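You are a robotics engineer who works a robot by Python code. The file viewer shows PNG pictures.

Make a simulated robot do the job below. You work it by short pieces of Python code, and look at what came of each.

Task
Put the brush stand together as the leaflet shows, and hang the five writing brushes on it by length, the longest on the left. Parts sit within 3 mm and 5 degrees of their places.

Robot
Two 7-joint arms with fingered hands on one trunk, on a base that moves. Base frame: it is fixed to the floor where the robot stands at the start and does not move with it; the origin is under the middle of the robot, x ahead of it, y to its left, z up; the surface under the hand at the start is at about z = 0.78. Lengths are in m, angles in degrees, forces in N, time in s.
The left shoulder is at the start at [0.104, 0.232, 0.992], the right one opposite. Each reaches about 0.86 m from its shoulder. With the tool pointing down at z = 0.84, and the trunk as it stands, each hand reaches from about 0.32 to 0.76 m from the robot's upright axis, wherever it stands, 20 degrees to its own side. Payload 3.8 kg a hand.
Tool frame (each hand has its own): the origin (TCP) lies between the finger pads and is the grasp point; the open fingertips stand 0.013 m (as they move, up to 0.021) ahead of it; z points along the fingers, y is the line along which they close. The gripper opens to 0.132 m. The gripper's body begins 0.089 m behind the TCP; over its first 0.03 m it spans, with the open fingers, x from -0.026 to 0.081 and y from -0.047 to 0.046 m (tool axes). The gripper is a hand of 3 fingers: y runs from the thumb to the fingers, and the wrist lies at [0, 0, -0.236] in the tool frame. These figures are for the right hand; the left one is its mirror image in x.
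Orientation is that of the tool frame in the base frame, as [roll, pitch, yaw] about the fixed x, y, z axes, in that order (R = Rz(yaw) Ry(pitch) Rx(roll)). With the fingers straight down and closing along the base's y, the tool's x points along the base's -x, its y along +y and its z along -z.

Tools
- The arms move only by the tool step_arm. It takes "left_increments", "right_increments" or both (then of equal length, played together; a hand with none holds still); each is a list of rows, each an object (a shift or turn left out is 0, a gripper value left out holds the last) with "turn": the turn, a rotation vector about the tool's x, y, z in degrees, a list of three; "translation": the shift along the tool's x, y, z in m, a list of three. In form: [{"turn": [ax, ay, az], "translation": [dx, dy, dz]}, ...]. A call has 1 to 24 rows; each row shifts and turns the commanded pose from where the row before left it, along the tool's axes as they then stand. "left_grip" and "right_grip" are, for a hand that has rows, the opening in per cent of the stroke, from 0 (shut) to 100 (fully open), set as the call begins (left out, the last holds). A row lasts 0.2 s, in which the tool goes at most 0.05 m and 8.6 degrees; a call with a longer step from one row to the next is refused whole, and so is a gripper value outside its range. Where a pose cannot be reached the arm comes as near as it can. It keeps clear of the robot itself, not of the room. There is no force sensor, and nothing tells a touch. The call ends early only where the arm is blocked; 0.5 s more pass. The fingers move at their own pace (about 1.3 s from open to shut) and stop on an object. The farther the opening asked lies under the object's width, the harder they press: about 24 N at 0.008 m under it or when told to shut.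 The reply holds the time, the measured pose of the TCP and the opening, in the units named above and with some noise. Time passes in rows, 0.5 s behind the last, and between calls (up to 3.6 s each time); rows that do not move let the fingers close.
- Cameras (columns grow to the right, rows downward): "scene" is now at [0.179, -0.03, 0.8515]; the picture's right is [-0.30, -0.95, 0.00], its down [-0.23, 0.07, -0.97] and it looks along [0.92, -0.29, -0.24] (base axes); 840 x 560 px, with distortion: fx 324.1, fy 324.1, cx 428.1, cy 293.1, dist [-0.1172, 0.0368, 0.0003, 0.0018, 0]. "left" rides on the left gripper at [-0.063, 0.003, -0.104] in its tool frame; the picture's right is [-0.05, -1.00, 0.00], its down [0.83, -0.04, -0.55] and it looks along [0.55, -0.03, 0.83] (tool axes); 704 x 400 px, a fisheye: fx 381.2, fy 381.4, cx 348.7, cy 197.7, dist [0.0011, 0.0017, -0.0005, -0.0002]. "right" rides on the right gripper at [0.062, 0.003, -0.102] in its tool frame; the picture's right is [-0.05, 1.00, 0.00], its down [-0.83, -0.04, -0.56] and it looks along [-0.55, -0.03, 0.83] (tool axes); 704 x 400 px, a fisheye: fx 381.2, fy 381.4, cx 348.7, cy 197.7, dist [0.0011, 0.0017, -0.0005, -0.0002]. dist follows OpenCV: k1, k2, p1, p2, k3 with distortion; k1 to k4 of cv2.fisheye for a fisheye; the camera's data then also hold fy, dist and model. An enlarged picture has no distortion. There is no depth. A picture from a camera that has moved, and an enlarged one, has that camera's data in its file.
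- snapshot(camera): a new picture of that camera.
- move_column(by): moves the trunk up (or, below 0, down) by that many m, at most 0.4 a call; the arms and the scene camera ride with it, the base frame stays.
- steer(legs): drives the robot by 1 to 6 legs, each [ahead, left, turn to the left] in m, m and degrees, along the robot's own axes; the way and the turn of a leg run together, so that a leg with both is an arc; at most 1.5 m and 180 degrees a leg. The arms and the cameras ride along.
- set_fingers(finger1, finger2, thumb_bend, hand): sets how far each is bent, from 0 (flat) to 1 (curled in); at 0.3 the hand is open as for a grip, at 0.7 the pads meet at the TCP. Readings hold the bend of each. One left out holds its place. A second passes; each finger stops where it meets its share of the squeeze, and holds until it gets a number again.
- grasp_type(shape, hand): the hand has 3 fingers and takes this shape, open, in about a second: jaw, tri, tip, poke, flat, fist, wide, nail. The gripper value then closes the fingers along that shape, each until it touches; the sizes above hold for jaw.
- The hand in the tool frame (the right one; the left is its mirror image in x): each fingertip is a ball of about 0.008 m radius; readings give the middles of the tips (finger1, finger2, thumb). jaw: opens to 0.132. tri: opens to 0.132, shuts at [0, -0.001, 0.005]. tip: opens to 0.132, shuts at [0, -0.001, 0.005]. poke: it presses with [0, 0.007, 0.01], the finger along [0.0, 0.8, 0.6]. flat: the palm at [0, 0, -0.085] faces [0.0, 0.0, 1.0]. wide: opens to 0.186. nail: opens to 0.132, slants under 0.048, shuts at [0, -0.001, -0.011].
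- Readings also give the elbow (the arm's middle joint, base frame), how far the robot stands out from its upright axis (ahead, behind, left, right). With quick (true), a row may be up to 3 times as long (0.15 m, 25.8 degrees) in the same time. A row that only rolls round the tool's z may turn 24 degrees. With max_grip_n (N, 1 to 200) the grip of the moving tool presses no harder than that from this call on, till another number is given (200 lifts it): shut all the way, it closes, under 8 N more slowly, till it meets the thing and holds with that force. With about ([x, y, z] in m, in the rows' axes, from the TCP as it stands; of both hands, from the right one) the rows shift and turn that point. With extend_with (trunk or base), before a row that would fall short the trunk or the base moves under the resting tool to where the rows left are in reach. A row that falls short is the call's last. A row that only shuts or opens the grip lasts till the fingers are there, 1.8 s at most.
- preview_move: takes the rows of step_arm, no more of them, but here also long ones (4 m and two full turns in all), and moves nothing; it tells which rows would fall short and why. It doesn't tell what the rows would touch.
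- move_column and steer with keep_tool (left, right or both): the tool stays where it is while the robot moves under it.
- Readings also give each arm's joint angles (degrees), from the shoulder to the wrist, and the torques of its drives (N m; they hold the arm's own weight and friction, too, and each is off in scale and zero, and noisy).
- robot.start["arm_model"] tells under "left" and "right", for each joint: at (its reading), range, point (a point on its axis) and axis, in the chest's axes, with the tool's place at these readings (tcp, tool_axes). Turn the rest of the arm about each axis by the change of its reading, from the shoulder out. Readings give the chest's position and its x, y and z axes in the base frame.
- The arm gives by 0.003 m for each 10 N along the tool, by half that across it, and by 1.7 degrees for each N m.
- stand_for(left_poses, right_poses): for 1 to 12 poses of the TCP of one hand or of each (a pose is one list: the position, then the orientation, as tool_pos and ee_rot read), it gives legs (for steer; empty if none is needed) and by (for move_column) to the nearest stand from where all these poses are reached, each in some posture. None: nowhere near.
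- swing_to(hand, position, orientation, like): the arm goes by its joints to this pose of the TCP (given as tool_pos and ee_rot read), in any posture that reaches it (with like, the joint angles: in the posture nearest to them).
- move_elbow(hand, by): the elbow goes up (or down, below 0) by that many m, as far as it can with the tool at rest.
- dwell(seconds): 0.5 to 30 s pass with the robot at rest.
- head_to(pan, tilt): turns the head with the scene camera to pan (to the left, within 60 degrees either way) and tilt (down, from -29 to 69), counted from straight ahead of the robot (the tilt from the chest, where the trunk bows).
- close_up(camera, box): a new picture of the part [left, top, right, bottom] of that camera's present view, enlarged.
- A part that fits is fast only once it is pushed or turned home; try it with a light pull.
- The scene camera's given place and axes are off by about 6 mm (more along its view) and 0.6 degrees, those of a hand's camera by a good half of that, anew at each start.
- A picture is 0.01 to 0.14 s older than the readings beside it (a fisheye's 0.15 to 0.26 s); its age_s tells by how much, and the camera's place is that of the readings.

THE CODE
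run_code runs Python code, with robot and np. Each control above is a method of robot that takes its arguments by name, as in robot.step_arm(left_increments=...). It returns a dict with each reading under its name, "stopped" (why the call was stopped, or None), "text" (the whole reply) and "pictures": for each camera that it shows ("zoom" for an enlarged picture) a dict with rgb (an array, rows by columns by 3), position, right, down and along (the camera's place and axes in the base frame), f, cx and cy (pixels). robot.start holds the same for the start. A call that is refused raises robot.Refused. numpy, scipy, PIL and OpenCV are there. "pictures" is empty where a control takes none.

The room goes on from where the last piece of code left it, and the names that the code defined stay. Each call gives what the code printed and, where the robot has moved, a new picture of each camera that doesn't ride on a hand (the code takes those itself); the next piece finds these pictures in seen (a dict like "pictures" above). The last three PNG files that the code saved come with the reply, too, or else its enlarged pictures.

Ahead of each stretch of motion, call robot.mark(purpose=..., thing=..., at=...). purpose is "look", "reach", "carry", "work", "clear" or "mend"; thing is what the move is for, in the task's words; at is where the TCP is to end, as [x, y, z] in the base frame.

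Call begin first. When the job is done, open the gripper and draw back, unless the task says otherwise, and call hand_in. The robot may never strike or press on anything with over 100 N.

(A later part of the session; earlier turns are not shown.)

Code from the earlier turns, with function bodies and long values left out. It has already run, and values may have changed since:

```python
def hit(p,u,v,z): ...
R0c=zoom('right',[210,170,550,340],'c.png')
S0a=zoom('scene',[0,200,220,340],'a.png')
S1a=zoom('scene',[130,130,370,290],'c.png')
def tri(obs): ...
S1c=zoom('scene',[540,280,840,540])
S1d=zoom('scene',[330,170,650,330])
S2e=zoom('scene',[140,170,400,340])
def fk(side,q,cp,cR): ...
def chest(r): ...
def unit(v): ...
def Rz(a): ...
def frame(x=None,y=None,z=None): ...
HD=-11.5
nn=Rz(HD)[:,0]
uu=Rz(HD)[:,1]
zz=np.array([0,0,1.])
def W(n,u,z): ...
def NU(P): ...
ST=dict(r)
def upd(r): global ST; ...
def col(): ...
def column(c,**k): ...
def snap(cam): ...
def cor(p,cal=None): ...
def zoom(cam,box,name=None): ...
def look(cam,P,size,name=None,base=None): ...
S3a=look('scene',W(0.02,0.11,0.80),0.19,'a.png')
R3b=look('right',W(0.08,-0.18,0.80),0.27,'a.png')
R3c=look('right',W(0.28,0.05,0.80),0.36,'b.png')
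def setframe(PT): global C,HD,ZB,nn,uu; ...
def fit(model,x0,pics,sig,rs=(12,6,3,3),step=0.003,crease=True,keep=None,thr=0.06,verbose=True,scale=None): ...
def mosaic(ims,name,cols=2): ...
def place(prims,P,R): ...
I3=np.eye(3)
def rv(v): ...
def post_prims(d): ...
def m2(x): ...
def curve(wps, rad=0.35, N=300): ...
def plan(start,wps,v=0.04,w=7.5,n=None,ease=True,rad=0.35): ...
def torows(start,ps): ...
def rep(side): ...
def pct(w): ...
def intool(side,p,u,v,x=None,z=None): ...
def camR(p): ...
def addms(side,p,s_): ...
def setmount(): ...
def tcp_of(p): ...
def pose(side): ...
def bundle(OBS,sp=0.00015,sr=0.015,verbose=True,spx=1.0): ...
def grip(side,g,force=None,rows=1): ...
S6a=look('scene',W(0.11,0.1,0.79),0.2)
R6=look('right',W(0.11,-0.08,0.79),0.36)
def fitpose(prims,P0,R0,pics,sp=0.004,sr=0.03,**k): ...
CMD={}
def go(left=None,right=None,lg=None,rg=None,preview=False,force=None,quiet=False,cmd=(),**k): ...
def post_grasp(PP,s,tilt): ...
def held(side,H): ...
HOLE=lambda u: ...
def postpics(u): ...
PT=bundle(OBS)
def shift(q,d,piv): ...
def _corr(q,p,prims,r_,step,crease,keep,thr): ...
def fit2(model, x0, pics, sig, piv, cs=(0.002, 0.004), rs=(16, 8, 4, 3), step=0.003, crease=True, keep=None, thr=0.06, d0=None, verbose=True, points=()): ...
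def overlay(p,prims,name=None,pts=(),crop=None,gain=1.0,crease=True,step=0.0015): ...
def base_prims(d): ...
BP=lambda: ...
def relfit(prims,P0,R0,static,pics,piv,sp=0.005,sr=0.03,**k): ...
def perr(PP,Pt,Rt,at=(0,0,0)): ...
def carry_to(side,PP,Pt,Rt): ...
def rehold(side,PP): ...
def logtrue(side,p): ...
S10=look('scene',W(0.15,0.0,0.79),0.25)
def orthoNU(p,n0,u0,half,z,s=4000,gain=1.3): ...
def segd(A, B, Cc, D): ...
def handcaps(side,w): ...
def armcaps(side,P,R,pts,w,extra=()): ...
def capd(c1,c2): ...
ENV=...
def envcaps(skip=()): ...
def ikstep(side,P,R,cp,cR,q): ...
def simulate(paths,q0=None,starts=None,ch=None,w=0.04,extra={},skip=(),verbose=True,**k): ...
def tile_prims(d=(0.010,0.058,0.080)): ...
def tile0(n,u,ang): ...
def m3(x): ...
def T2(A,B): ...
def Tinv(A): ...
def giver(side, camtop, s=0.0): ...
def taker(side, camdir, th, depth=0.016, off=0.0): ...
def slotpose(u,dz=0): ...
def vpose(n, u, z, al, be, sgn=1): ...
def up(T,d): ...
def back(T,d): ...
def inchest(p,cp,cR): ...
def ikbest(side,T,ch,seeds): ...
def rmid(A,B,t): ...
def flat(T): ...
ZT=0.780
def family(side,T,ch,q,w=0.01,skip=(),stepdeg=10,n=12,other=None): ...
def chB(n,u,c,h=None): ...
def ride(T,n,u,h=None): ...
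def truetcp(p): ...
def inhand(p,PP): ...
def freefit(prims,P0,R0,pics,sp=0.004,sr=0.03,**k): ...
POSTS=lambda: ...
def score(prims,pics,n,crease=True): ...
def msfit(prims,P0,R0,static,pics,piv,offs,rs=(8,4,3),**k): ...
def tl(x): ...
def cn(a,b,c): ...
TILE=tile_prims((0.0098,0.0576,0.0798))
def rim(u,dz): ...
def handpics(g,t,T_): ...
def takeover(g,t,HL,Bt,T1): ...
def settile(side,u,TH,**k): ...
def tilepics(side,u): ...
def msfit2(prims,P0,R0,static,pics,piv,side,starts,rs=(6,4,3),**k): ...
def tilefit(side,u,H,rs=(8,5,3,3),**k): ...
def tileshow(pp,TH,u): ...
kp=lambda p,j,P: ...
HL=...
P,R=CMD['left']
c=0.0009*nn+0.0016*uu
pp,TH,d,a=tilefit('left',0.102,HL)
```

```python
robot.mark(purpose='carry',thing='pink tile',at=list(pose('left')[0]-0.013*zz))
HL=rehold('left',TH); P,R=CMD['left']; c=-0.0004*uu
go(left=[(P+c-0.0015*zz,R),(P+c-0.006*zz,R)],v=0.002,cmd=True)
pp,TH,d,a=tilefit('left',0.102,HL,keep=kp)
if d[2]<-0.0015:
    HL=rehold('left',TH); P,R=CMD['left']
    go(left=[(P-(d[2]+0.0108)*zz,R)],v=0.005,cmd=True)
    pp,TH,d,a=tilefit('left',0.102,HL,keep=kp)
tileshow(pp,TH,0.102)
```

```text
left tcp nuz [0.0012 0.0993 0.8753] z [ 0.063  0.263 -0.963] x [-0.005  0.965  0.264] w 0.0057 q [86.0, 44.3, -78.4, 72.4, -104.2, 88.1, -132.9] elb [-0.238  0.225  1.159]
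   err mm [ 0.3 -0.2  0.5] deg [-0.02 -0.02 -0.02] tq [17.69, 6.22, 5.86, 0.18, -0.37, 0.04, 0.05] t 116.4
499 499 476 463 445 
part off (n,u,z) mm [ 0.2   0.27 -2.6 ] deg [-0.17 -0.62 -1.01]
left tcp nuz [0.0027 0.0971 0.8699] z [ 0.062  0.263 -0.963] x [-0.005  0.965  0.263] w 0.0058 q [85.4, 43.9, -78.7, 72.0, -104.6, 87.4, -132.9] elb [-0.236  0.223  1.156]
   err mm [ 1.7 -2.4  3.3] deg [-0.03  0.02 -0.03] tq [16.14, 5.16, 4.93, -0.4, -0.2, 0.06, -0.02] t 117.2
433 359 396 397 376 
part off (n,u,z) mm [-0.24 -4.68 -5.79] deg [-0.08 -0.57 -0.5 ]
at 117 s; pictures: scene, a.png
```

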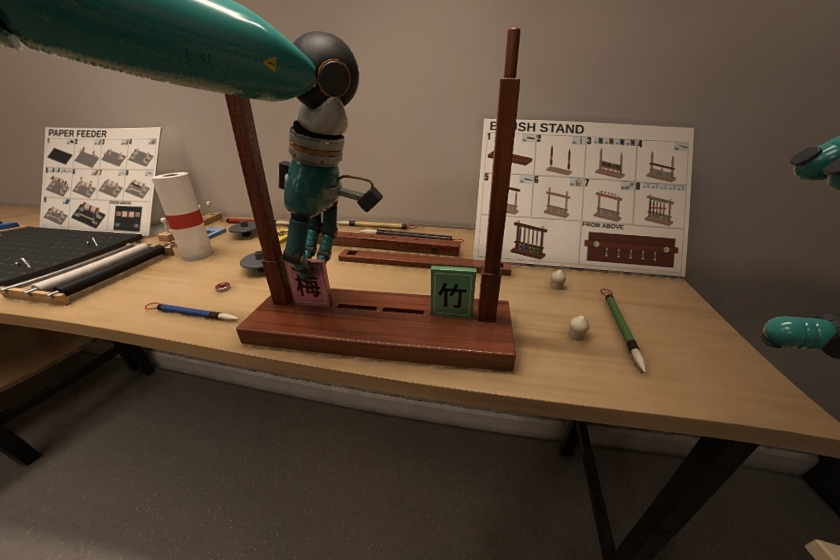

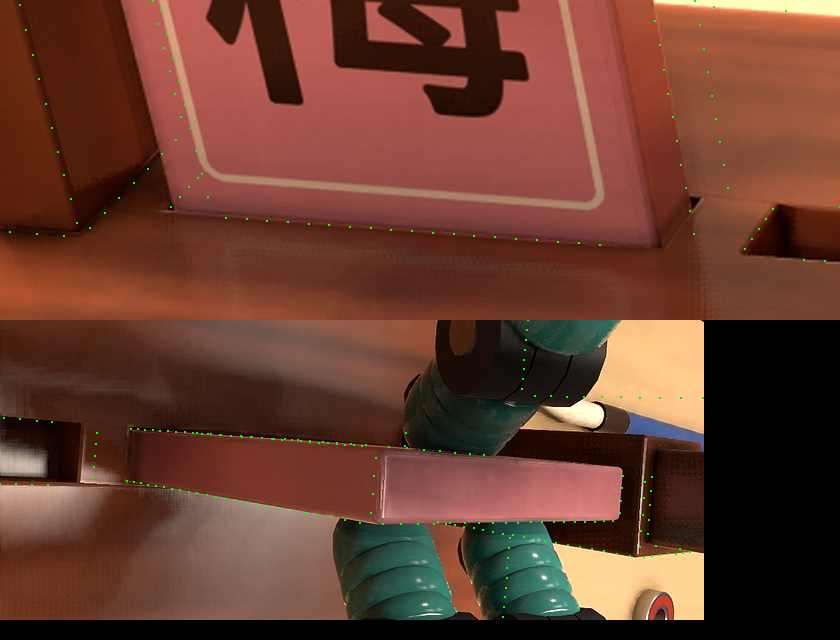

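```python
robot.mark(purpose='clear',thing='pink tile',at=list(back(pose('left'),0.06)[0]))
grip('left',pct(0.030))
Sa=look('scene',W(0,0.102,0.845),0.15); Sb=look('scene',W(0,-0.102,0.845),0.15)
mosaic([overlay(Sa,place(TILE,*rim(0.102,-0.0098))+BP()+POSTS(),gain=1.4,step=0.003),overlay(Sb,place(TILE,*rim(-0.102,-0.0098))+BP()+POSTS(),gain=1.4,step=0.003)],'a.png')
# beam frame: x = peg-hole face normal (up as it lies), y along, z = post-hole axis
def beam_prims(d):
    t,L,h,hw,ph,pitch,pz=d; Rx=frame(z=(1,0,0),x=(0,0,1)); Rm_=frame(z=(0,0,-1),x=(1,0,0))
    return [('box',(0,0,0),I3,(t/2,L/2,h/2))]+[('rect',(0,s*.15,h/2),I3,(hw/2,hw/2,0)) for s in(1,-1)]+[('rect',(0,s*.15,-h/2),Rm_,(hw/2,hw/2,0)) for s in(1,-1)]+[('circ',(t/2,k*pitch,pz),Rx,(ph/2,ph/2,0)) for k in(-2,-1,0,1,2)]
def rail_prims(d):
    w,L,h,hw=d
    return [('box',(0,0,0),I3,(w/2,L/2,h/2))]+[('rect',(0,s*.15,h/2),I3,(hw/2,hw/2,0)) for s in(1,-1)]
by=unit((PT['bh1']-PT['bh5'])*[1,1,0]); B0=(PT['bh3']*[1,1,0]+zz*(ZT+0.013),np.stack([zz,-by,np.cross(zz,-by)],1))
hl=np.mean([PT['RLH'+s] for s in('++','+-','--','-+')],0); hr=np.mean([PT['RRH'+s] for s in('++','+-','--','-+')],0); RL0=((hl+hr)/2*[1,1,0]+zz*(ZT+0.007),frame(z=zz,y=hl-hr))
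TY0=tile0(0.3255,0.349,-7)
def m4(x): return place(beam_prims(x[18:25]),B0[0]+x[:3],rv(x[3:6])@B0[1])+place(rail_prims(x[25:29]),RL0[0]+x[6:9],rv(x[9:12])@RL0[1])+place(TILE,TY0[0]+x[12:15],rv(x[15:18])@TY0[1])
x4=fit2(m4,np.r_[np.zeros(18),.026,.40,.026,.013,.006,.052,0,.032,.345,.014,.020],[R0c,R3c,R3b,S1d,S2e,S1a,S10,R6,S6a,S1c],([.003]*3+[.01]*3)*2+[.004,.004,.001,.002,.002,.04]+[.003,.006,.003,.001,.001,.001,.002,.003,.005,.002,.001],W(0.26,0.05,0.8),cs=(0.001,0.002),rs=(14,8,4,3))
print(x4[18:]); BEAM=beam_prims(x4[18:25]); RAIL=rail_prims(x4[25:29])
BM=(B0[0]+x4[:3],rv(x4[3:6])@B0[1]); RL=(RL0[0]+x4[6:9],rv(x4[9:12])@RL0[1]); TY=flat((TY0[0]+x4[12:15],rv(x4[15:18])@TY0[1]))
print(NU(BM[0]),Rz(-HD)@BM[1],NU(RL[0]),Rz(-HD)@RL[1],NU(TY[0]))
mosaic([overlay(p,m4(x4),gain=1.2,step=0.003) for p in (R0c,S1d)],'b.png')
```

```text
left width 0.0298 [[-0.0117, 0.0231, 0.0056], [0.0118, 0.0219, 0.005], [-0.0002, -0.024, 0.0042]] [0.61, 0.61, 0.61]
fit n [565, 403, 139, 477, 327, 167, 286, 332, 218, 112] rms 0.45 {'right0': [0.1, 0.2, 0.5], 'right1': [-0.0, 0.1, 0.5], 'right2': [-0.8, 0.7, -1.7], 'scene3': [0.8, -0.7, 0.2], 'scene4': [2.0, -0.2, -0.0], 'scene5': [-0.3, 0.1, 0.1], 'scene6': [-1.3, -0.3, 0.7]}
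[0.025  0.3975 0.0277 0.0126 0.0051 0.0521 0.0014 0.0322 0.3484 0.0133 0.0197]
[0.2911 0.0987 0.7943] [[-0.0324 -0.0971  0.9947]
 [ 0.0051 -0.9953 -0.097 ]
 [ 0.9995  0.002   0.0327]] [ 0.2107 -0.0278  0.7881] [[ 0.998   0.0619 -0.0097]
 [-0.0619  0.9981  0.0011]
 [ 0.0097 -0.0005  1.    ]] [0.3259 0.3519 0.7845]
at 118 s; pictures: scene, a.png, b.png
```

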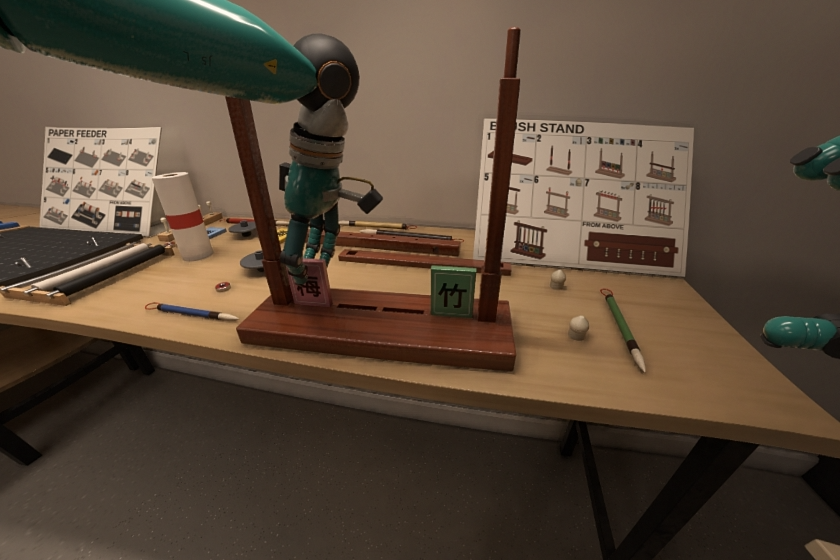

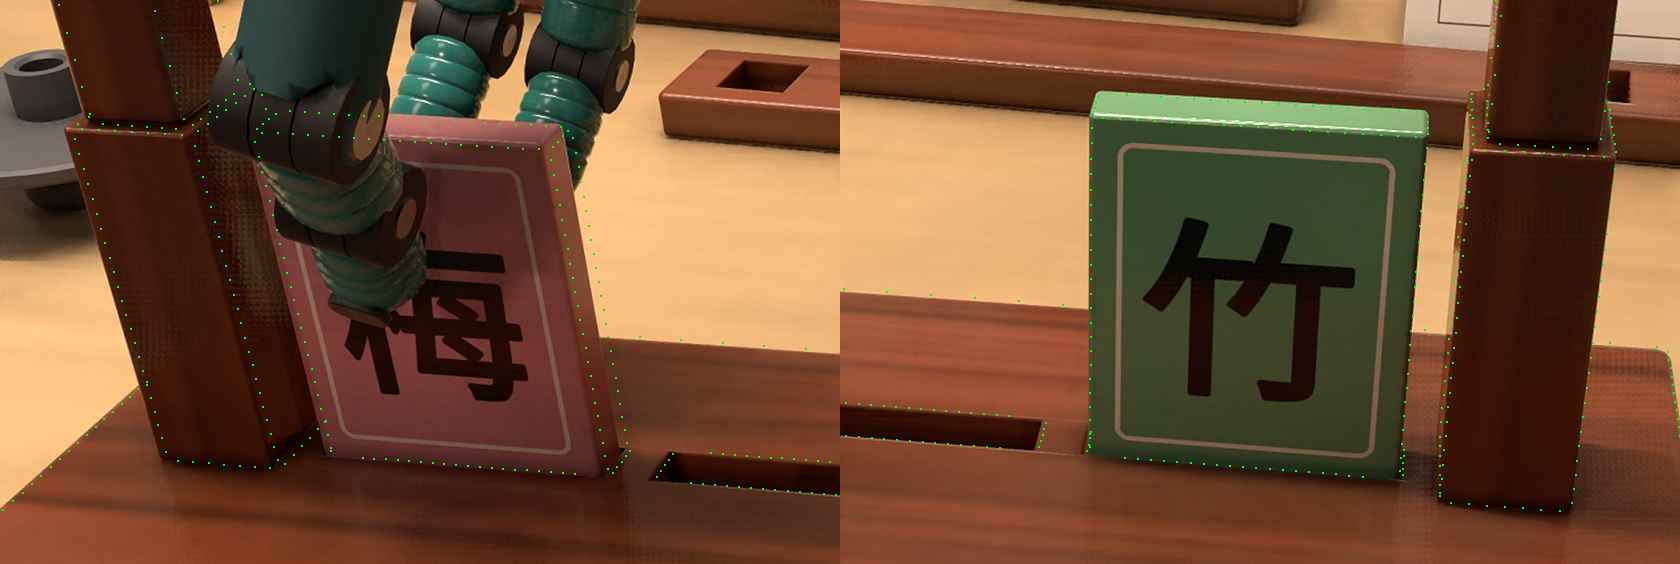

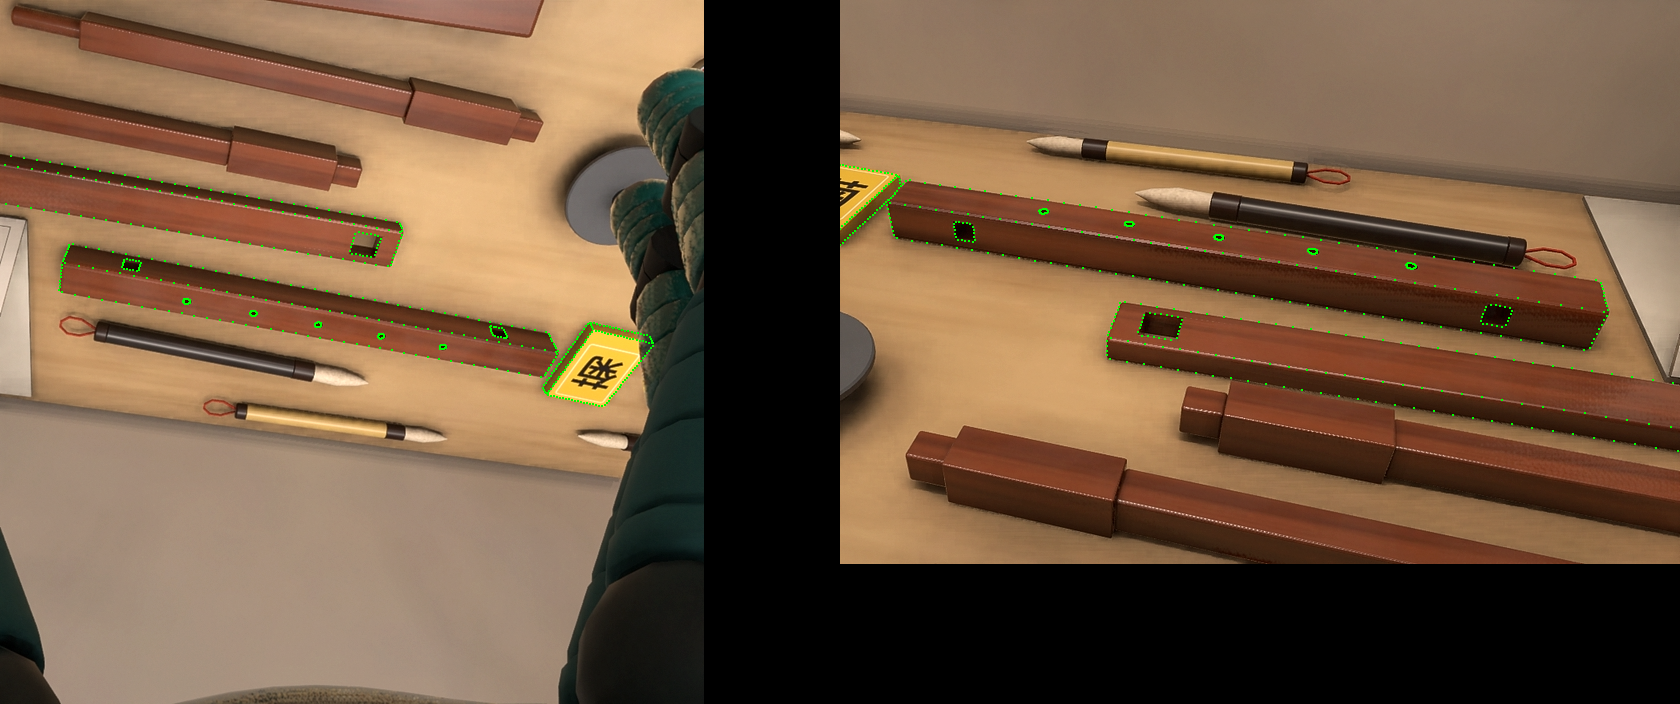

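```python
ENV['tiles']=(W(0,.125,.86),W(0,-.125,.86),0.02); ENV['tiles2']=(W(0,.125,.83),W(0,-.125,.83),0.02)
for i,n_ in enumerate((-0.06,-0.03,0,0.035)): ENV['base%d'%i]=(W(n_,.17,.793),W(n_,-.17,.793),0.016)
def rideC(T,n,u,h,c):
    T=ride(T,n,u,h); return T[0]+zz*(c-col()),T[1]
Gy=T2(TY,giver('left',1,s=0.018)); TB0=tile0(0.30,0.565,173); Gb=T2(TB0,giver('left',0))
Lp=pose('left'); Ltr=(W(-0.2,0.10,1.0),Rz(-20)@frame(x=-nn,z=-zz))
s0=simulate({'left':[up(back(Lp,0.045),0.0),(W(-0.12,0.05,0.96),Lp[1]),Ltr]},w=0.04,skip=('tiles','tiles2'))
for n_,u_,dh,c in((-0.42,0.3,-20,0.08),(-0.40,0.3,-15,0.1),(-0.38,0.35,-15,0.12),(-0.42,0.35,-25,0.08),(-0.36,0.35,-20,0.14)):
    h=HD+dh; ch=chB(n_,u_,c,h); st={s:rideC(s0['starts'][s],n_,u_,h,c) for s in('left','right')}; print('==',n_,u_,dh,c,NU(st['left'][0]).round(2),NU(st['right'][0]).round(2))
    for nm,G in(('yel',Gy),('blue',Gb)):
        print(nm,end=' '); s=simulate({'left':[(W(0.12,NU(G[0])[1]*0.5+0.17,1.02 if nm=='blue' else 0.93),G[1]),up(G,0.1),G]},q0=s0['q'],starts=st,ch=ch,w={'left':0.07,'right':0.035})
```

```text
n 15 ikerr 0.0001 env (np.float64(0.029), 'left', 'plate', 'postL', 0) self (np.float64(0.244), 'cam', 'f2tip', 4) margin {'left': (16, 6)} {'left': ([88.0, 79.0, -68.0, 125.0, -80.0, 88.0, -44.0], [-0.35, 0.36, 1.24])}
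== -0.42 0.3 -20 0.08 [0.01 0.4  0.88] [-0.14  0.02  0.88]
yel n 13 ikerr 0.0076 env (np.float64(0.04), 'left', 'f2c', 'roll', 6) self (np.float64(0.31), 'thc', 'f1tip', 0) margin {'left': (9, 4)} {'left': ([106.0, 38.0, -74.0, 18.0, -89.0, 86.0, -75.0], [0.05, 0.44, 1.05])}
blue n 14 ikerr 0.0002 env (np.float64(-0.02), 'left', 'thtip', 'roll', 7) self (np.float64(0.324), 'thc', 'f1tip', 0) margin {'left': (10, 6)} {'left': ([91.0, 75.0, -71.0, 57.0, -84.0, 83.0, -74.0], [0.02, 0.65, 1.06])}
== -0.4 0.3 -15 0.1 [0.02 0.43 0.9 ] [-0.1   0.05  0.9 ]
yel n 13 ikerr 0.017 env (np.float64(0.037), 'left', 'fore2', 'roll', 12) self (np.float64(0.286), 'thc', 'f2tip', 2) margin {'left': (6, 4)} {'left': ([105.0, 26.0, -77.0, 8.0, -87.0, 84.0, -79.0], [0.04, 0.42, 1.06])}
blue n 14 ikerr 0.0002 env (np.float64(-0.017), 'left', 'thtip', 'roll', 7) self (np.float64(0.319), 'thc', 'f1tip', 0) margin {'left': (13, 6)} {'left': ([91.0, 67.0, -72.0, 55.0, -86.0, 82.0, -74.0], [0.02, 0.65, 1.07])}
== -0.38 0.35 -15 0.12 [0.04 0.48 0.92] [-0.08  0.1   0.92]
yel n 13 ikerr 0.0214 env (np.float64(0.033), 'left', 'fore2', 'roll', 12) self (np.float64(0.244), 'thc', 'f2tip', 3) margin {'left': (6, 4)} {'left': ([102.0, 20.0, -78.0, 8.0, -87.0, 82.0, -74.0], [0.04, 0.45, 1.07])}
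blue n 13 ikerr 0.0002 env (np.float64(-0.02), 'left', 'thtip', 'roll', 6) self (np.float64(0.311), 'thc', 'f1tip', 0) margin {'left': (15, 6)} {'left': ([88.0, 63.0, -73.0, 61.0, -87.0, 80.0, -65.0], [0.04, 0.69, 1.08])}
== -0.42 0.35 -25 0.08 [0.01 0.41 0.88] [-0.16  0.05  0.88]
yel n 14 ikerr 0.0006 env (np.float64(0.038), 'left', 'f2c', 'roll', 6) self (np.float64(0.309), 'thc', 'f1tip', 0) margin {'left': (9, 4)} {'left': ([106.0, 36.0, -73.0, 11.0, -90.0, 87.0, -75.0], [0.06, 0.44, 1.05])}
blue n 15 ikerr 0.0002 env (np.float64(-0.016), 'left', 'thtip', 'roll', 8) self (np.float64(0.322), 'thc', 'f1tip', 0) margin {'left': (10, 6)} {'left': ([89.0, 81.0, -71.0, 65.0, -83.0, 81.0, -66.0], [0.03, 0.69, 1.07])}
== -0.36 0.35 -20 0.14 [0.07 0.45 0.94] [-0.08  0.07  0.94]
yel n 13 ikerr 0.0001 env (np.float64(0.033), 'left', 'fore2', 'roll', 12) self (np.float64(0.263), 'thc', 'f2tip', 3) margin {'left': (17, 4)} {'left': ([93.0, 33.0, -74.0, 29.0, -90.0, 81.0, -63.0], [0.09, 0.49, 1.08])}
blue n 14 ikerr 0.0002 env (np.float64(-0.017), 'left', 'thtip', 'roll', 7) self (np.float64(0.314), 'thc', 'f1tip', 0) margin {'left': (16, 4)} {'left': ([79.0, 72.0, -74.0, 72.0, -86.0, 75.0, -60.0], [0.05, 0.71, 1.11])}
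at 118 s; pictures: none, as the robot has not moved
```

```python
def armclear(side,T,q,ch,w=0.04,skip=()): 
    d=capd(armcaps(side,*T,fk(side,q,*ch)[2],w),envcaps(skip)); return (round(d[0],3),)+d[1:]
for n_,u_,dh,c in((-0.33,0.34,-22,0.15),(-0.33,0.38,-27,0.15),(-0.31,0.36,-28,0.17),(-0.34,0.30,-22,0.14)):
    h=HD+dh; ch=chB(n_,u_,c,h); st={s:rideC(s0['starts'][s],n_,u_,h,c) for s in('left','right')}; print('==',n_,u_,dh,c,NU(st['left'][0]).round(2),NU(st['right'][0]).round(2),armclear('right',st['right'],s0['q']['right'],ch,0.075),armclear('left',st['left'],s0['q']['left'],ch))
    for nm,G in(('yel',Gy),('blue',Gb)):
        print(nm,end=' '); s=simulate({'left':[(W(0.2,0.36,0.93),G[1]),up(G,0.09),G]},q0=s0['q'],starts=st,ch=ch,w={'left':0.066,'right':0.035})
```

```text
== -0.33 0.34 -22 0.15 [0.1  0.42 0.95] [-0.06  0.05  0.95] (np.float64(0.048), 'thtip', 'tiles') (np.float64(0.037), 'f1b', 'roll')
yel n 12 ikerr 0.0002 env (np.float64(0.013), 'left', 'f1b', 'roll', 1) self (np.float64(0.306), 'thc', 'f1tip', 1) margin {'left': (18, 4)} {'left': ([87.0, 46.0, -75.0, 53.0, -91.0, 79.0, -50.0], [0.13, 0.55, 1.09])}
blue n 13 ikerr 0.0 env (np.float64(-0.018), 'left', 'f2b', 'roll', 5) self (np.float64(0.306), 'thc', 'f1tip', 1) margin {'left': (18, 4)} {'left': ([74.0, 79.0, -74.0, 82.0, -86.0, 71.0, -56.0], [0.07, 0.73, 1.13])}
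== -0.33 0.38 -27 0.15 [0.1  0.42 0.95] [-0.08  0.07  0.95] (np.float64(0.07), 'thtip', 'tiles') (np.float64(0.032), 'f1b', 'roll')
yel n 12 ikerr 0.0001 env (np.float64(0.011), 'left', 'f1b', 'roll', 1) self (np.float64(0.308), 'thc', 'f1tip', 1) margin {'left': (18, 4)} {'left': ([86.0, 48.0, -75.0, 56.0, -91.0, 78.0, -45.0], [0.14, 0.56, 1.09])}
blue n 14 ikerr 0.0 env (np.float64(-0.016), 'left', 'f2b', 'roll', 6) self (np.float64(0.308), 'thc', 'f1tip', 1) margin {'left': (18, 4)} {'left': ([72.0, 83.0, -74.0, 87.0, -86.0, 69.0, -49.0], [0.09, 0.75, 1.13])}
== -0.31 0.36 -28 0.17 [0.13 0.4  0.97] [-0.07  0.05  0.97] (np.float64(0.07), 'thtip', 'tiles') (np.float64(0.043), 'f2b', 'roll')
yel n 12 ikerr 0.0 env (np.float64(0.021), 'left', 'f2b', 'roll', 2) self (np.float64(0.311), 'thc', 'f1tip', 0) margin {'left': (19, 4)} {'left': ([81.0, 53.0, -76.0, 64.0, -91.0, 75.0, -42.0], [0.16, 0.57, 1.11])}
blue n 14 ikerr 0.0 env (np.float64(-0.017), 'left', 'f2b', 'roll', 6) self (np.float64(0.311), 'thc', 'f1tip', 0) margin {'left': (19, 4)} {'left': ([67.0, 86.0, -77.0, 91.0, -86.0, 64.0, -49.0], [0.1, 0.74, 1.16])}
== -0.34 0.3 -22 0.14 [0.09 0.38 0.94] [-0.07  0.01  0.94] (np.float64(0.051), 'thtip', 'tiles') (np.float64(0.065), 'f1c', 'roll')
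yel n 12 ikerr 0.0002 env (np.float64(0.028), 'left', 'f2b', 'roll', 4) self (np.float64(0.314), 'thc', 'f1tip', 0) margin {'left': (17, 4)} {'left': ([87.0, 52.0, -73.0, 57.0, -91.0, 79.0, -52.0], [0.12, 0.54, 1.08])}
blue n 13 ikerr 0.0 env (np.float64(-0.018), 'left', 'f2b', 'roll', 5) self (np.float64(0.314), 'thc', 'f1tip', 0) margin {'left': (18, 4)} {'left': ([74.0, 83.0, -73.0, 79.0, -84.0, 71.0, -62.0], [0.05, 0.7, 1.12])}
at 118 s; pictures: none, as the robot has not moved
```

```python
def drivecheck(stops,S=None,q=None,w=0.075,extra={},skip=()):
    x,y,h=ST['robot x, y, heading']; cp,cR=chest(ST); caps=[]
    for s in('left','right'):
        T=S[s] if S else pose(s); qq=q[s] if q else ST[s+'_joint angles']
        caps+=[(s+':'+a,b,c,d) for a,b,c,d in armcaps(s,*T,fk(s,qq,cp,cR)[2],w[s] if isinstance(w,dict) else w,extra.get(s,()))]
    p0=np.array([x,y,0]); p=p0.copy(); hh=h; worst=(9,); legs=[]
    for n_,u_,h2 in stops:
        d=Rz(-hh)@(W(n_,u_,0)-p); th=np.radians(h2-hh)
        a,l=np.linalg.solve(np.array([[np.sin(th),-(1-np.cos(th))],[1-np.cos(th),np.sin(th)]])/th,d[:2]) if abs(th)>1e-4 else d[:2]
        legs.append([float(a),float(l),float(h2-hh)]); h1=hh
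        for i in range(30):
            p=p+Rz(h1+(h2-h1)*(i+.5)/30)@np.array([a,l,0])/30; hh=h1+(h2-h1)*(i+1)/30; D=Rz(hh-h)
            dd=capd([(a_,p+D@(b-p0),p+D@(c-p0),r_) for a_,b,c,r_ in caps],envcaps(skip))
            if dd[0]<worst[0]: worst=(round(dd[0],3),dd[1],dd[2],len(legs),i)
    print('drive',np.round(legs,3).tolist(),worst); return legs,worst
def drive2(stops,minc=0.025,**k):
    legs,worst=drivecheck(stops,**k)
    if worst[0]<minc: raise RuntimeError('drive too tight')
    upd(robot.steer(legs=legs)); x,y,hh=ST['robot x, y, heading']; print('base',NU([x,y,0])[:2],hh-HD)
def aim(P):
    x,y,h=ST['robot x, y, heading']; b=snap('scene'); c=Rz(-h)@(np.array(P)-[x,y,0])-[0.095,0,0]; pan=np.degrees(np.arctan2(c[1],c[0])); d=np.hypot(c[0],c[1])-0.1
    tilt=np.degrees(np.arctan2(b['position'][2]-P[2],d)); upd(robot.head_to(pan=float(np.clip(pan,-59,59)),tilt=float(np.clip(tilt,-28,68))))
Ltr=(W(-0.2,0.10,1.02),Rz(-12)@frame(x=-nn,z=-zz))
pl_=[back(Lp,0.045),(W(-0.12,0.05,0.97),Lp[1]),Ltr]
s0=simulate({'left':pl_},w=0.04,skip=('tiles','tiles2'))
stops=[(-0.52,0.2,HD-12),(-0.34,0.30,HD-22)]
legs,worst=drivecheck(stops,S=s0['starts'],q=s0['q'])
if worst[0]>0.03:
    robot.mark(purpose='reach',thing='yellow tile',at=list(Gy[0]))
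    go(left=pl_); drive2(stops); column(0.15); aim(W(0.33,0.45,0.8)); rep('left')
```

```text
n 16 ikerr 0.0001 env (np.float64(0.029), 'left', 'plate', 'postL', 0) self (np.float64(0.245), 'cam', 'f2tip', 4) margin {'left': (16, 6)} {'left': ([92.0, 80.0, -69.0, 124.0, -77.0, 89.0, -37.0], [-0.35, 0.36, 1.26])}
drive [[0.013, 0.339, -11.93], [0.143, 0.148, -10.0]] (np.float64(0.08), 'left:cam', 'postL', 1, 10)
left tcp nuz [-0.1999  0.0973  1.0209] z [ 0.005  0.003 -1.   ] x [-0.98   0.198 -0.005] w 0.0301 q [86.6, 77.7, -62.2, 124.2, -78.6, 91.9, -34.6] elb [-0.342  0.357  1.242]
   err mm [ 0.1 -2.7  0.9] deg [ 0.15 -0.31  0.58] tq [10.88, 4.41, 5.93, -1.16, 0.07, -0.02, -0.02] t 121.9
drive [[0.013, 0.339, -11.93], [0.143, 0.148, -10.0]] (np.float64(0.08), 'left:cam', 'postL', 1, 11)
base [-0.3433  0.3036] -22.2696974175224
left tcp nuz [0.0891 0.3758 0.9712] z [ 0.004 -0.002 -1.   ] x [-0.833  0.554 -0.004] w 0.0301 q [78.7, 76.7, -36.9, 130.7, -79.5, 103.9, -28.1] elb [0.09  0.665 1.129]
at 130 s; pictures: scene
```

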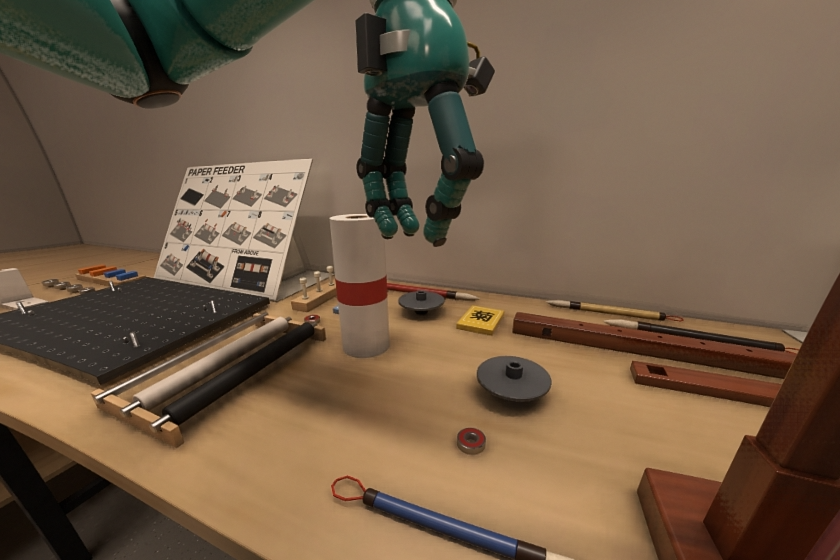

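```python
S20=look('scene',W(0.33,0.39,0.79),0.24,'a.png'); S21=look('scene',W(0.35,0.66,0.81),0.16,'b.png'); S22=look('scene',W(0.19,0.49,0.87),0.3); R20=look('right',W(0.3,0.4,0.8),0.3,'c.png')
```

```text
at 130 s; pictures: a.png, b.png, c.png
```

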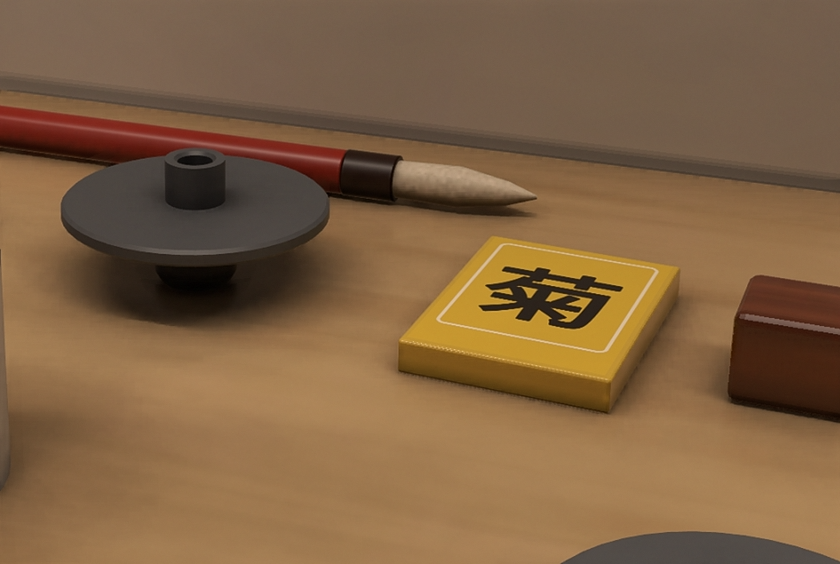

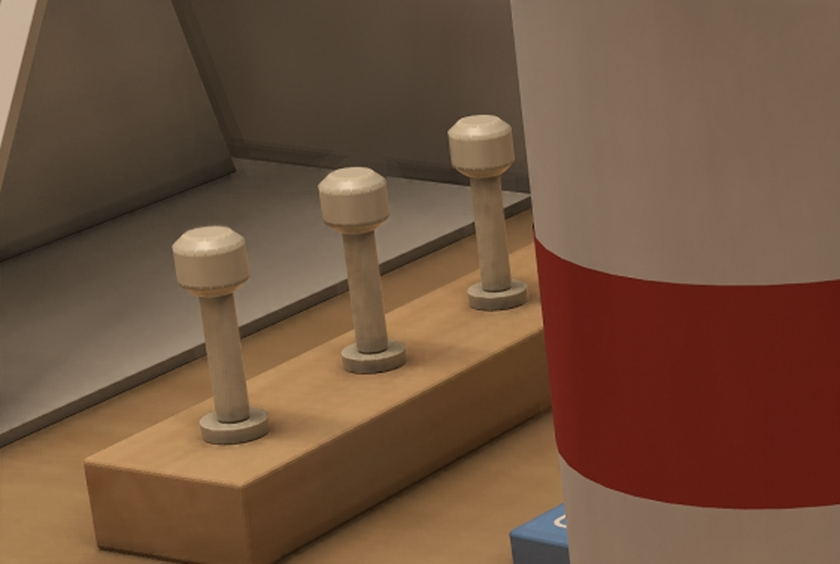

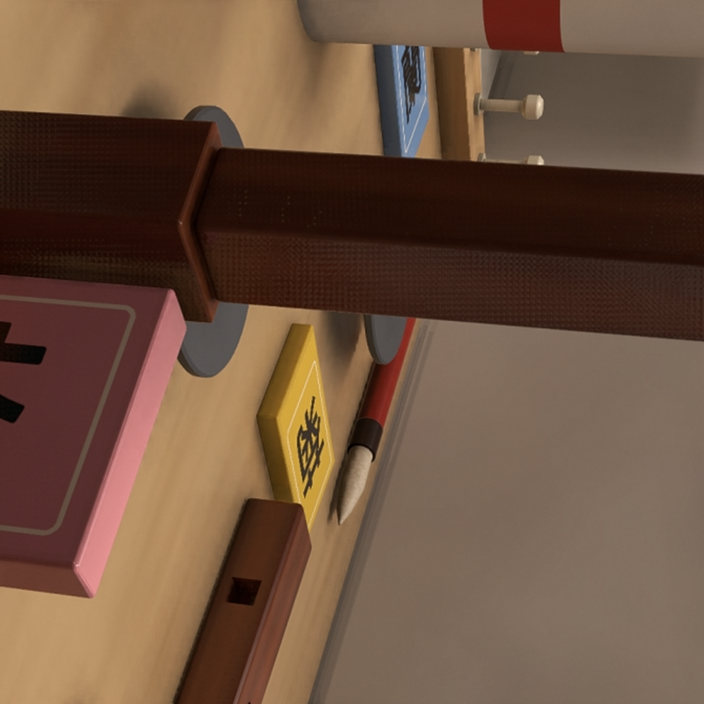

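```python
D2=tri([(cor(S20),196,158),(cor(S1a),505,238),(cor(S0a),394,197)]); print('disc2',NU(D2[0]),D2[1])
D1=tri([(cor(S0a),457,264),(cor(S1a),635,488),(cor(S3a),87,47)]); print('disc1',NU(D1[0]),D1[1])
print('disc rim',NU(hit(cor(S20),330,207,0.8)),NU(hit(cor(S20),62,207,0.8)))
Rl=freefit([('cyl',(0,0,0),I3,(0.0265,0.0265,0.085))],np.array([.568,.327,ZT+0.085]),I3,[S22,S1a],sp=[.005,.005,.003],sr=1e-4,rs=(20,10,4),cs=(0.001,0.001)); print('roll',NU(Rl[0]))
overlay(S22,place([('cyl',(0,0,0),I3,(0.0265,0.0265,0.085))],*Rl)).resize((560,376)).save('b.png')
ENV['roll']=(Rl[0]-zz*0.08,Rl[0]+zz*0.07,0.032)
for nm,D_ in(('disc2',D2[0]),('disc1',D1[0])):
    for i in range(12):
        a,b=np.radians(30*i),np.radians(30*i+30); ENV[nm+'_%d'%i]=(D_*[1,1,0]+[.036*np.cos(a),.036*np.sin(a),0.799],D_*[1,1,0]+[.036*np.cos(b),.036*np.sin(b),0.799],0.004)
    ENV[nm]=(D_*[1,1,0]+zz*0.78,D_,0.012)
TY2=freefit(TILE,*TY,[S20,R20,R0c],sp=[.004,.004,.001],sr=[.002,.002,.04],rs=(14,7,4,3)); print(NU(TY2[0])); TY=flat(TY2)
for s_ in(1,-1):
    for t_ in(1,-1): ENV['beam%d%d'%(s_,t_)]=(BM[0]+BM[1]@[s_*.0095,.197,t_*.011],BM[0]+BM[1]@[s_*.0095,-.197,t_*.011],0.003)
ENV['beamend']=(BM[0]+BM[1]@[.0095,-.197,.011],BM[0]+BM[1]@[.0095,-.197,-.011],0.003)
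Gy=T2(TY,giver('left',1,s=0.017)); pl_=[(W(0.2,0.35,0.93),Gy[1]),up(Gy,0.09),up(Gy,0.04)]
s=simulate({'left':pl_},w={'left':0.068,'right':0.075}); print(capd(armcaps('left',*Gy,None,0.068),envcaps()))
if s['env'][0]>0.015 and s['err']<0.002:
    go(left=pl_,lg=pct(0.068))
    L21=zoom('left',[130,0,570,400]); overlay(L21,place(TILE,*TY),'a.png')
```

```text
disc2 [0.3352 0.4569 0.8179] [0.0004 0.0012 0.0015]
disc1 [0.1504 0.2901 0.8178] [0.0006 0.0009 0.0003]
disc rim [0.3528 0.4198 0.8   ] [0.3287 0.4971 0.8   ]
fit n [47, 45] rms 0.53 {'scene0': [0.6, -0.7, 0.1], 'scene1': [-0.7, 0.8, -0.2]}
roll [0.1984 0.4855 0.866 ]
fit n [111, 138, 130] rms 0.56 {'right0': [2.2, -0.0, 1.4], 'right1': [-0.6, -0.3, 0.6], 'scene2': [-3.9, -0.0, 4.7]}
[0.3349 0.3533 0.7828]
n 10 ikerr 0.0002 env (np.float64(0.027), 'left', 'thtip', 'beamend', 9) self (np.float64(0.306), 'thc', 'f1tip', 0) margin {'left': (12, 6)} {'left': ([85.0, 54.0, -57.0, 62.0, -101.0, 89.0, -50.0], [0.13, 0.55, 1.08])}
(np.float64(0.003083182654179119), 'f2b', 'disc2_8')
left tcp nuz [0.3507 0.3516 0.8335] z [-0.     0.003 -1.   ] x [-0.992  0.13   0.   ] w 0.0675 q [84.4, 53.5, -54.1, 62.2, -102.5, 91.0, -50.7] elb [0.13  0.547 1.072]
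   err mm [-1.   0.5  0.5] deg [ 0.16  0.   -0.05] tq [16.11, 7.77, 5.39, 1.44, -0.05, -0.1, 0.05] t 132.4
at 132 s; pictures: scene, b.png, a.png
```

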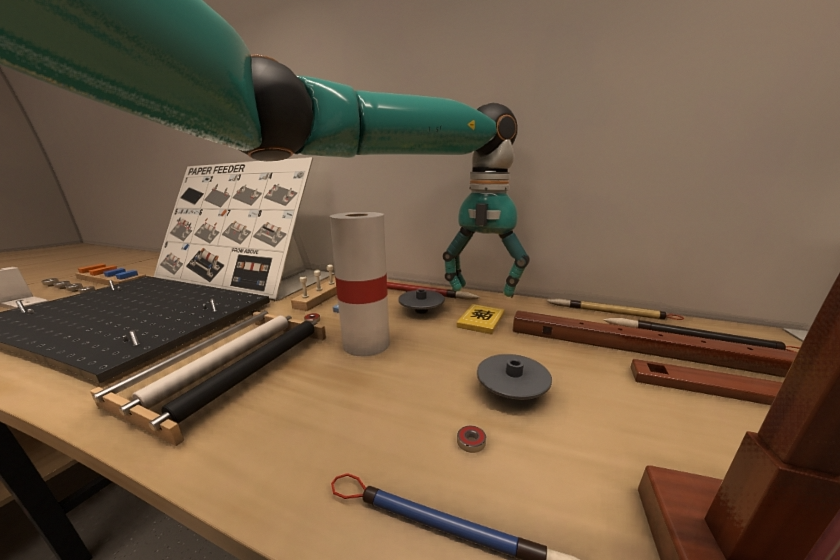

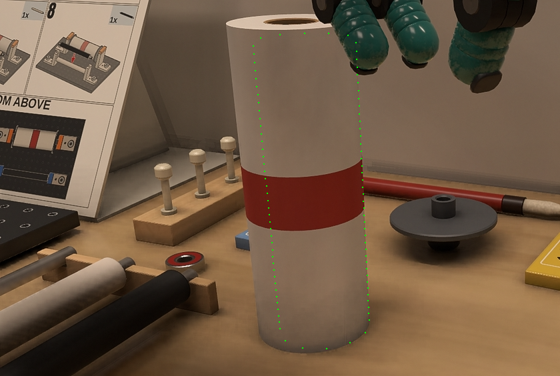

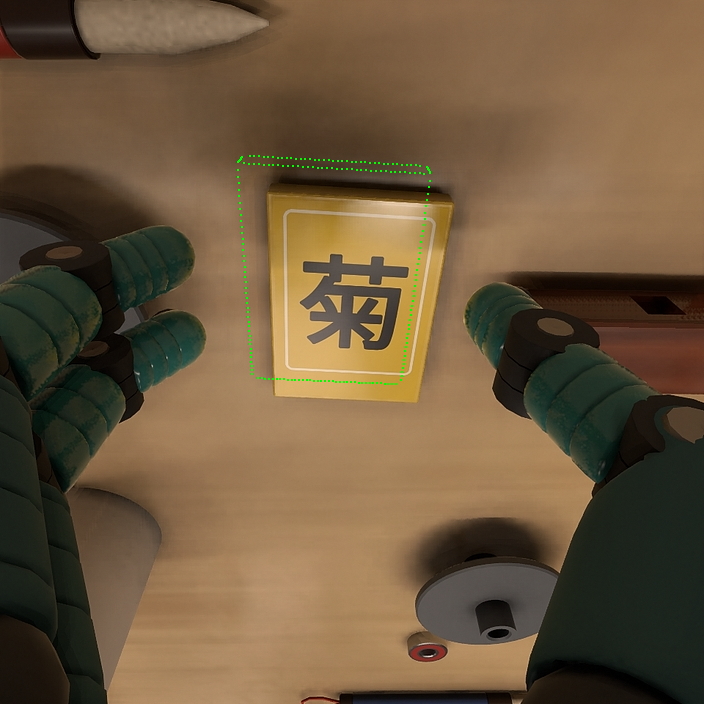

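```python
def tile_from(p,c):   # top-face corners: top-left, top-right, bottom-right, bottom-left of the sign
    Q=np.array([hit(cor(p),*a,ZT+0.0098) for a in c]); print('sides',np.linalg.norm(Q-np.roll(Q,1,0),axis=1))
    return flat((Q.mean(0),frame(x=zz,z=Q[0]+Q[1]-Q[2]-Q[3])))
TY=tile_from(L21,[(267,193),(454,203),(418,402),(274,396)]); print(NU(TY[0]))
L22=look('left',BM[0]+BM[1]@[0,-.17,0],0.1); overlay(L22,place(BEAM,*BM),'a.png',gain=1.4,step=0.003)
L23=look('left',W(0.3352,0.4569,0.8),0.14); overlay(L23,[('circ',W(0.3352,0.4569,0.803),I3,(0.039,0.039,0))],gain=1.4).resize((450,450)).save('b.png')
Rl=freefit([('cyl',(0,0,0),I3,(0.032,0.032,0.087))],W(0.196,0.492,ZT+0.087),I3,[S22,S1a],sp=[.005,.005,.003],sr=1e-4,rs=(20,10,4),cs=(0.001,0.001)); print('roll',NU(Rl[0]))
ENV['roll']=(Rl[0]-zz*0.08,Rl[0]+zz*0.07,0.037)
for s_ in(0.017,0.021):
    Gy=T2(TY,giver('left',1,s=s_)); cs=armcaps('left',*Gy,None,0.067); print(s_,capd([c for c in cs if c[0][:2]=='th'],envcaps()),capd([c for c in cs if c[0][0]=='f'],envcaps()))
```

```text
sides [0.0799 0.0573 0.0799 0.0574]
[0.3257 0.3462 0.7845]
fit n [82, 69] rms 0.5 {'scene0': [1.4, -2.2, -0.2], 'scene1': [-1.1, 2.5, -0.7]}
roll [0.1887 0.4852 0.8746]
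0.017 (np.float64(0.0013428794557184395), 'thb', 'beam11') (np.float64(0.00980268449686071), 'f2b', 'disc2_8')
0.021 (np.float64(0.005304065542018004), 'thb', 'beam11') (np.float64(0.010091242087003441), 'f2b', 'disc2_8')
at 132 s; pictures: a.png, b.png
```

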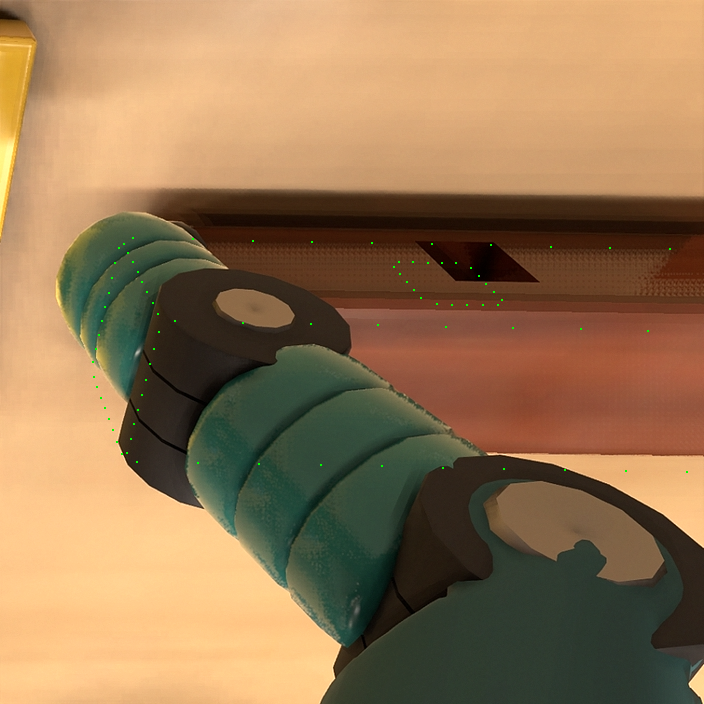

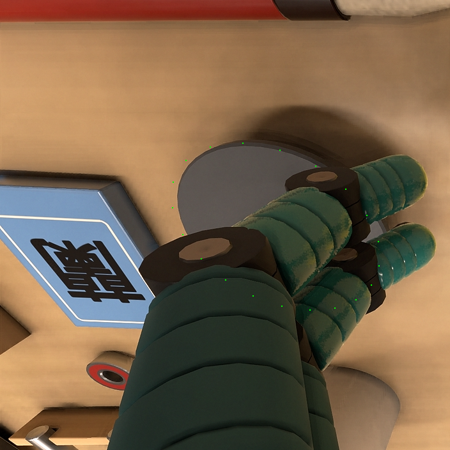

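```python
Gy=up(T2(TY,giver('left',1,s=0.0215)),0.0005)
e=go(left=[up(Gy,0.027),Gy],v=0.012)
if e<0.004: grip('left',0,force=16)
L24=zoom('left',[180,0,520,340]); overlay(L24,place(TILE,*TY)).resize((500,500)).save('a.png')
```

```text
left tcp nuz [0.3481 0.3441 0.7943] z [ 0.     0.005 -1.   ] x [-0.99   0.138  0.   ] w 0.0677 q [82.2, 50.7, -55.5, 60.0, -104.1, 87.1, -51.1] elb [0.125 0.539 1.055]
   err mm [1.1 0.8 0.8] deg [ 0.28 -0.03 -0.18] tq [16.25, 6.53, 4.59, 0.94, -0.06, -0.2, 0.01] t 133.8
left width 0.0533 [[-0.0127, 0.0363, 0.0043], [0.0119, 0.0364, 0.0055], [-0.0002, -0.035, 0.0039]] [0.53, 0.53, 0.55]
at 135 s; pictures: scene, a.png
```

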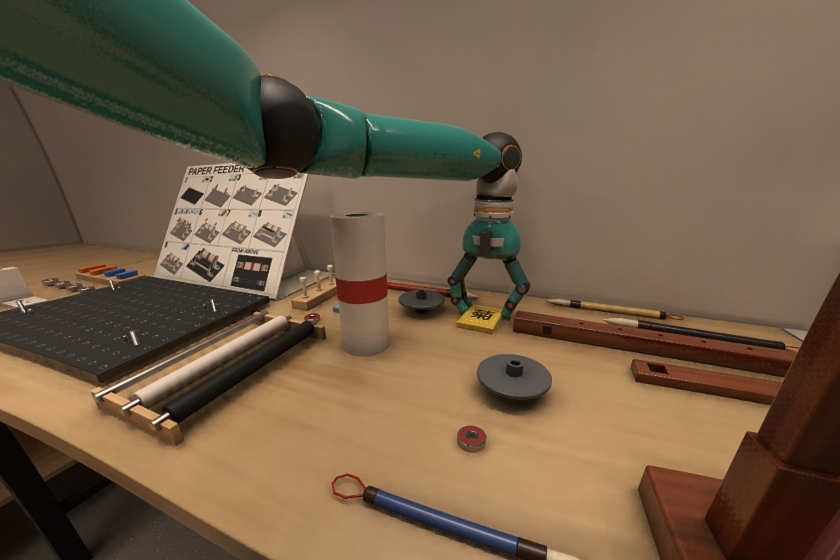

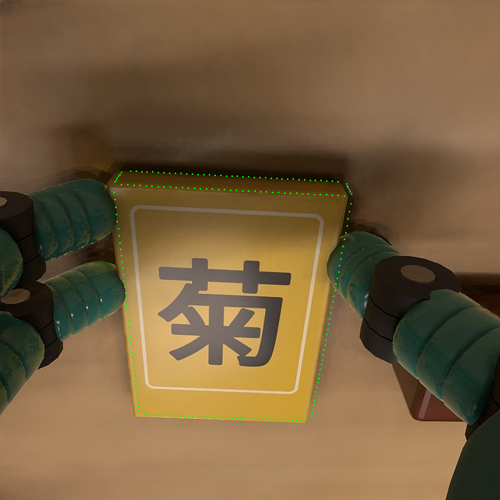

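```python
HG=rehold('left',TY); HG=(HG[0]*[1,0,1]+[0.0005,-0.001,0],HG[1]); P,R=pose('left')
pl_=[(P+zz*0.015,R),(P+zz*0.07-0.03*nn,R),(W(0.09,0.35,0.92),Rz(-50)@R)]
s=simulate({'left':pl_},w={'left':0.058,'right':0.075})
ch=chB(-0.57,0.135,0.2); st={k:rideC(s['starts'][k],-0.57,0.135,HD,0.2) for k in('left','right')}
H=vpose(-0.15,0.14,0.89,15,-27,sgn=-1); Bt=taker('right',1,12,depth=0.016); Gh=T2(H,Tinv(HG)); Bh=T2(H,Bt); Bs=T2(rim(-0.034,0.008),Bt)
s1=simulate({'left':[Gh],'right':[back(Bh,0.12),back(Bh,0.045),Bh]},q0=s['q'],starts=st,ch=ch,w={'left':0.058,'right':0.032})
s2=simulate({'right':[back(Bh,0.05),(W(-0.13,0.0,0.95),Bs[1]),up(Bs,0.05),Bs],'left':[back(Gh,0.05),(W(-0.2,0.35,1.0),Rz(70)@Gh[1])]},q0=s1['q'],starts=s1['starts'],ch=ch,w={'left':0.075,'right':0.01},skip=('tiles','tiles2'))
stops=[(-0.50,0.24,HD-10),(-0.57,0.135,HD)]
drivecheck(stops,S=s['starts'],q=s['q'])
```

```text
n 10 ikerr 0.0 env (np.float64(0.013), 'left', 'tha', 'beam11', 0) self (np.float64(0.29), 'thc', 'f1tip', 9) margin {'left': (14, 4)} {'left': ([82.0, 73.0, -50.0, 130.0, -87.0, 97.0, -50.0], [0.1, 0.65, 1.12])}
n 13 ikerr 0.0001 env (np.float64(0.081), 'left', 'f2c', 'postL', 10) self (np.float64(0.011), 'f1a', 'f2tip', 11) margin {'left': (21, 6), 'right': (22, 4)} {'left': ([78.0, 38.0, -65.0, 105.0, -100.0, 79.0, -127.0], [-0.24, 0.47, 1.12]), 'right': ([18.0, 33.0, -22.0, 112.0, 89.0, -48.0, -58.0], [-0.47, -0.26, 0.9])}
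n 23 ikerr 0.0002 env (np.float64(0.042), 'right', 'cam', 'postR', 22) self (np.float64(0.016), 'f1tip', 'f2tip', 0) margin {'right': (8, 6), 'left': (7, 4)} {'right': ([84.0, 35.0, -69.0, 65.0, 74.0, -95.0, -134.0], [-0.23, -0.18, 1.14]), 'left': ([71.0, 79.0, -49.0, 137.0, -94.0, 85.0, -63.0], [-0.37, 0.65, 1.2])}
drive [[-0.133, -0.105, 12.27], [-0.061, -0.111, 10.0]] (np.float64(0.061), 'right:thtip', 'tiles', 1, 0)
at 135 s; pictures: none, as the robot has not moved
```

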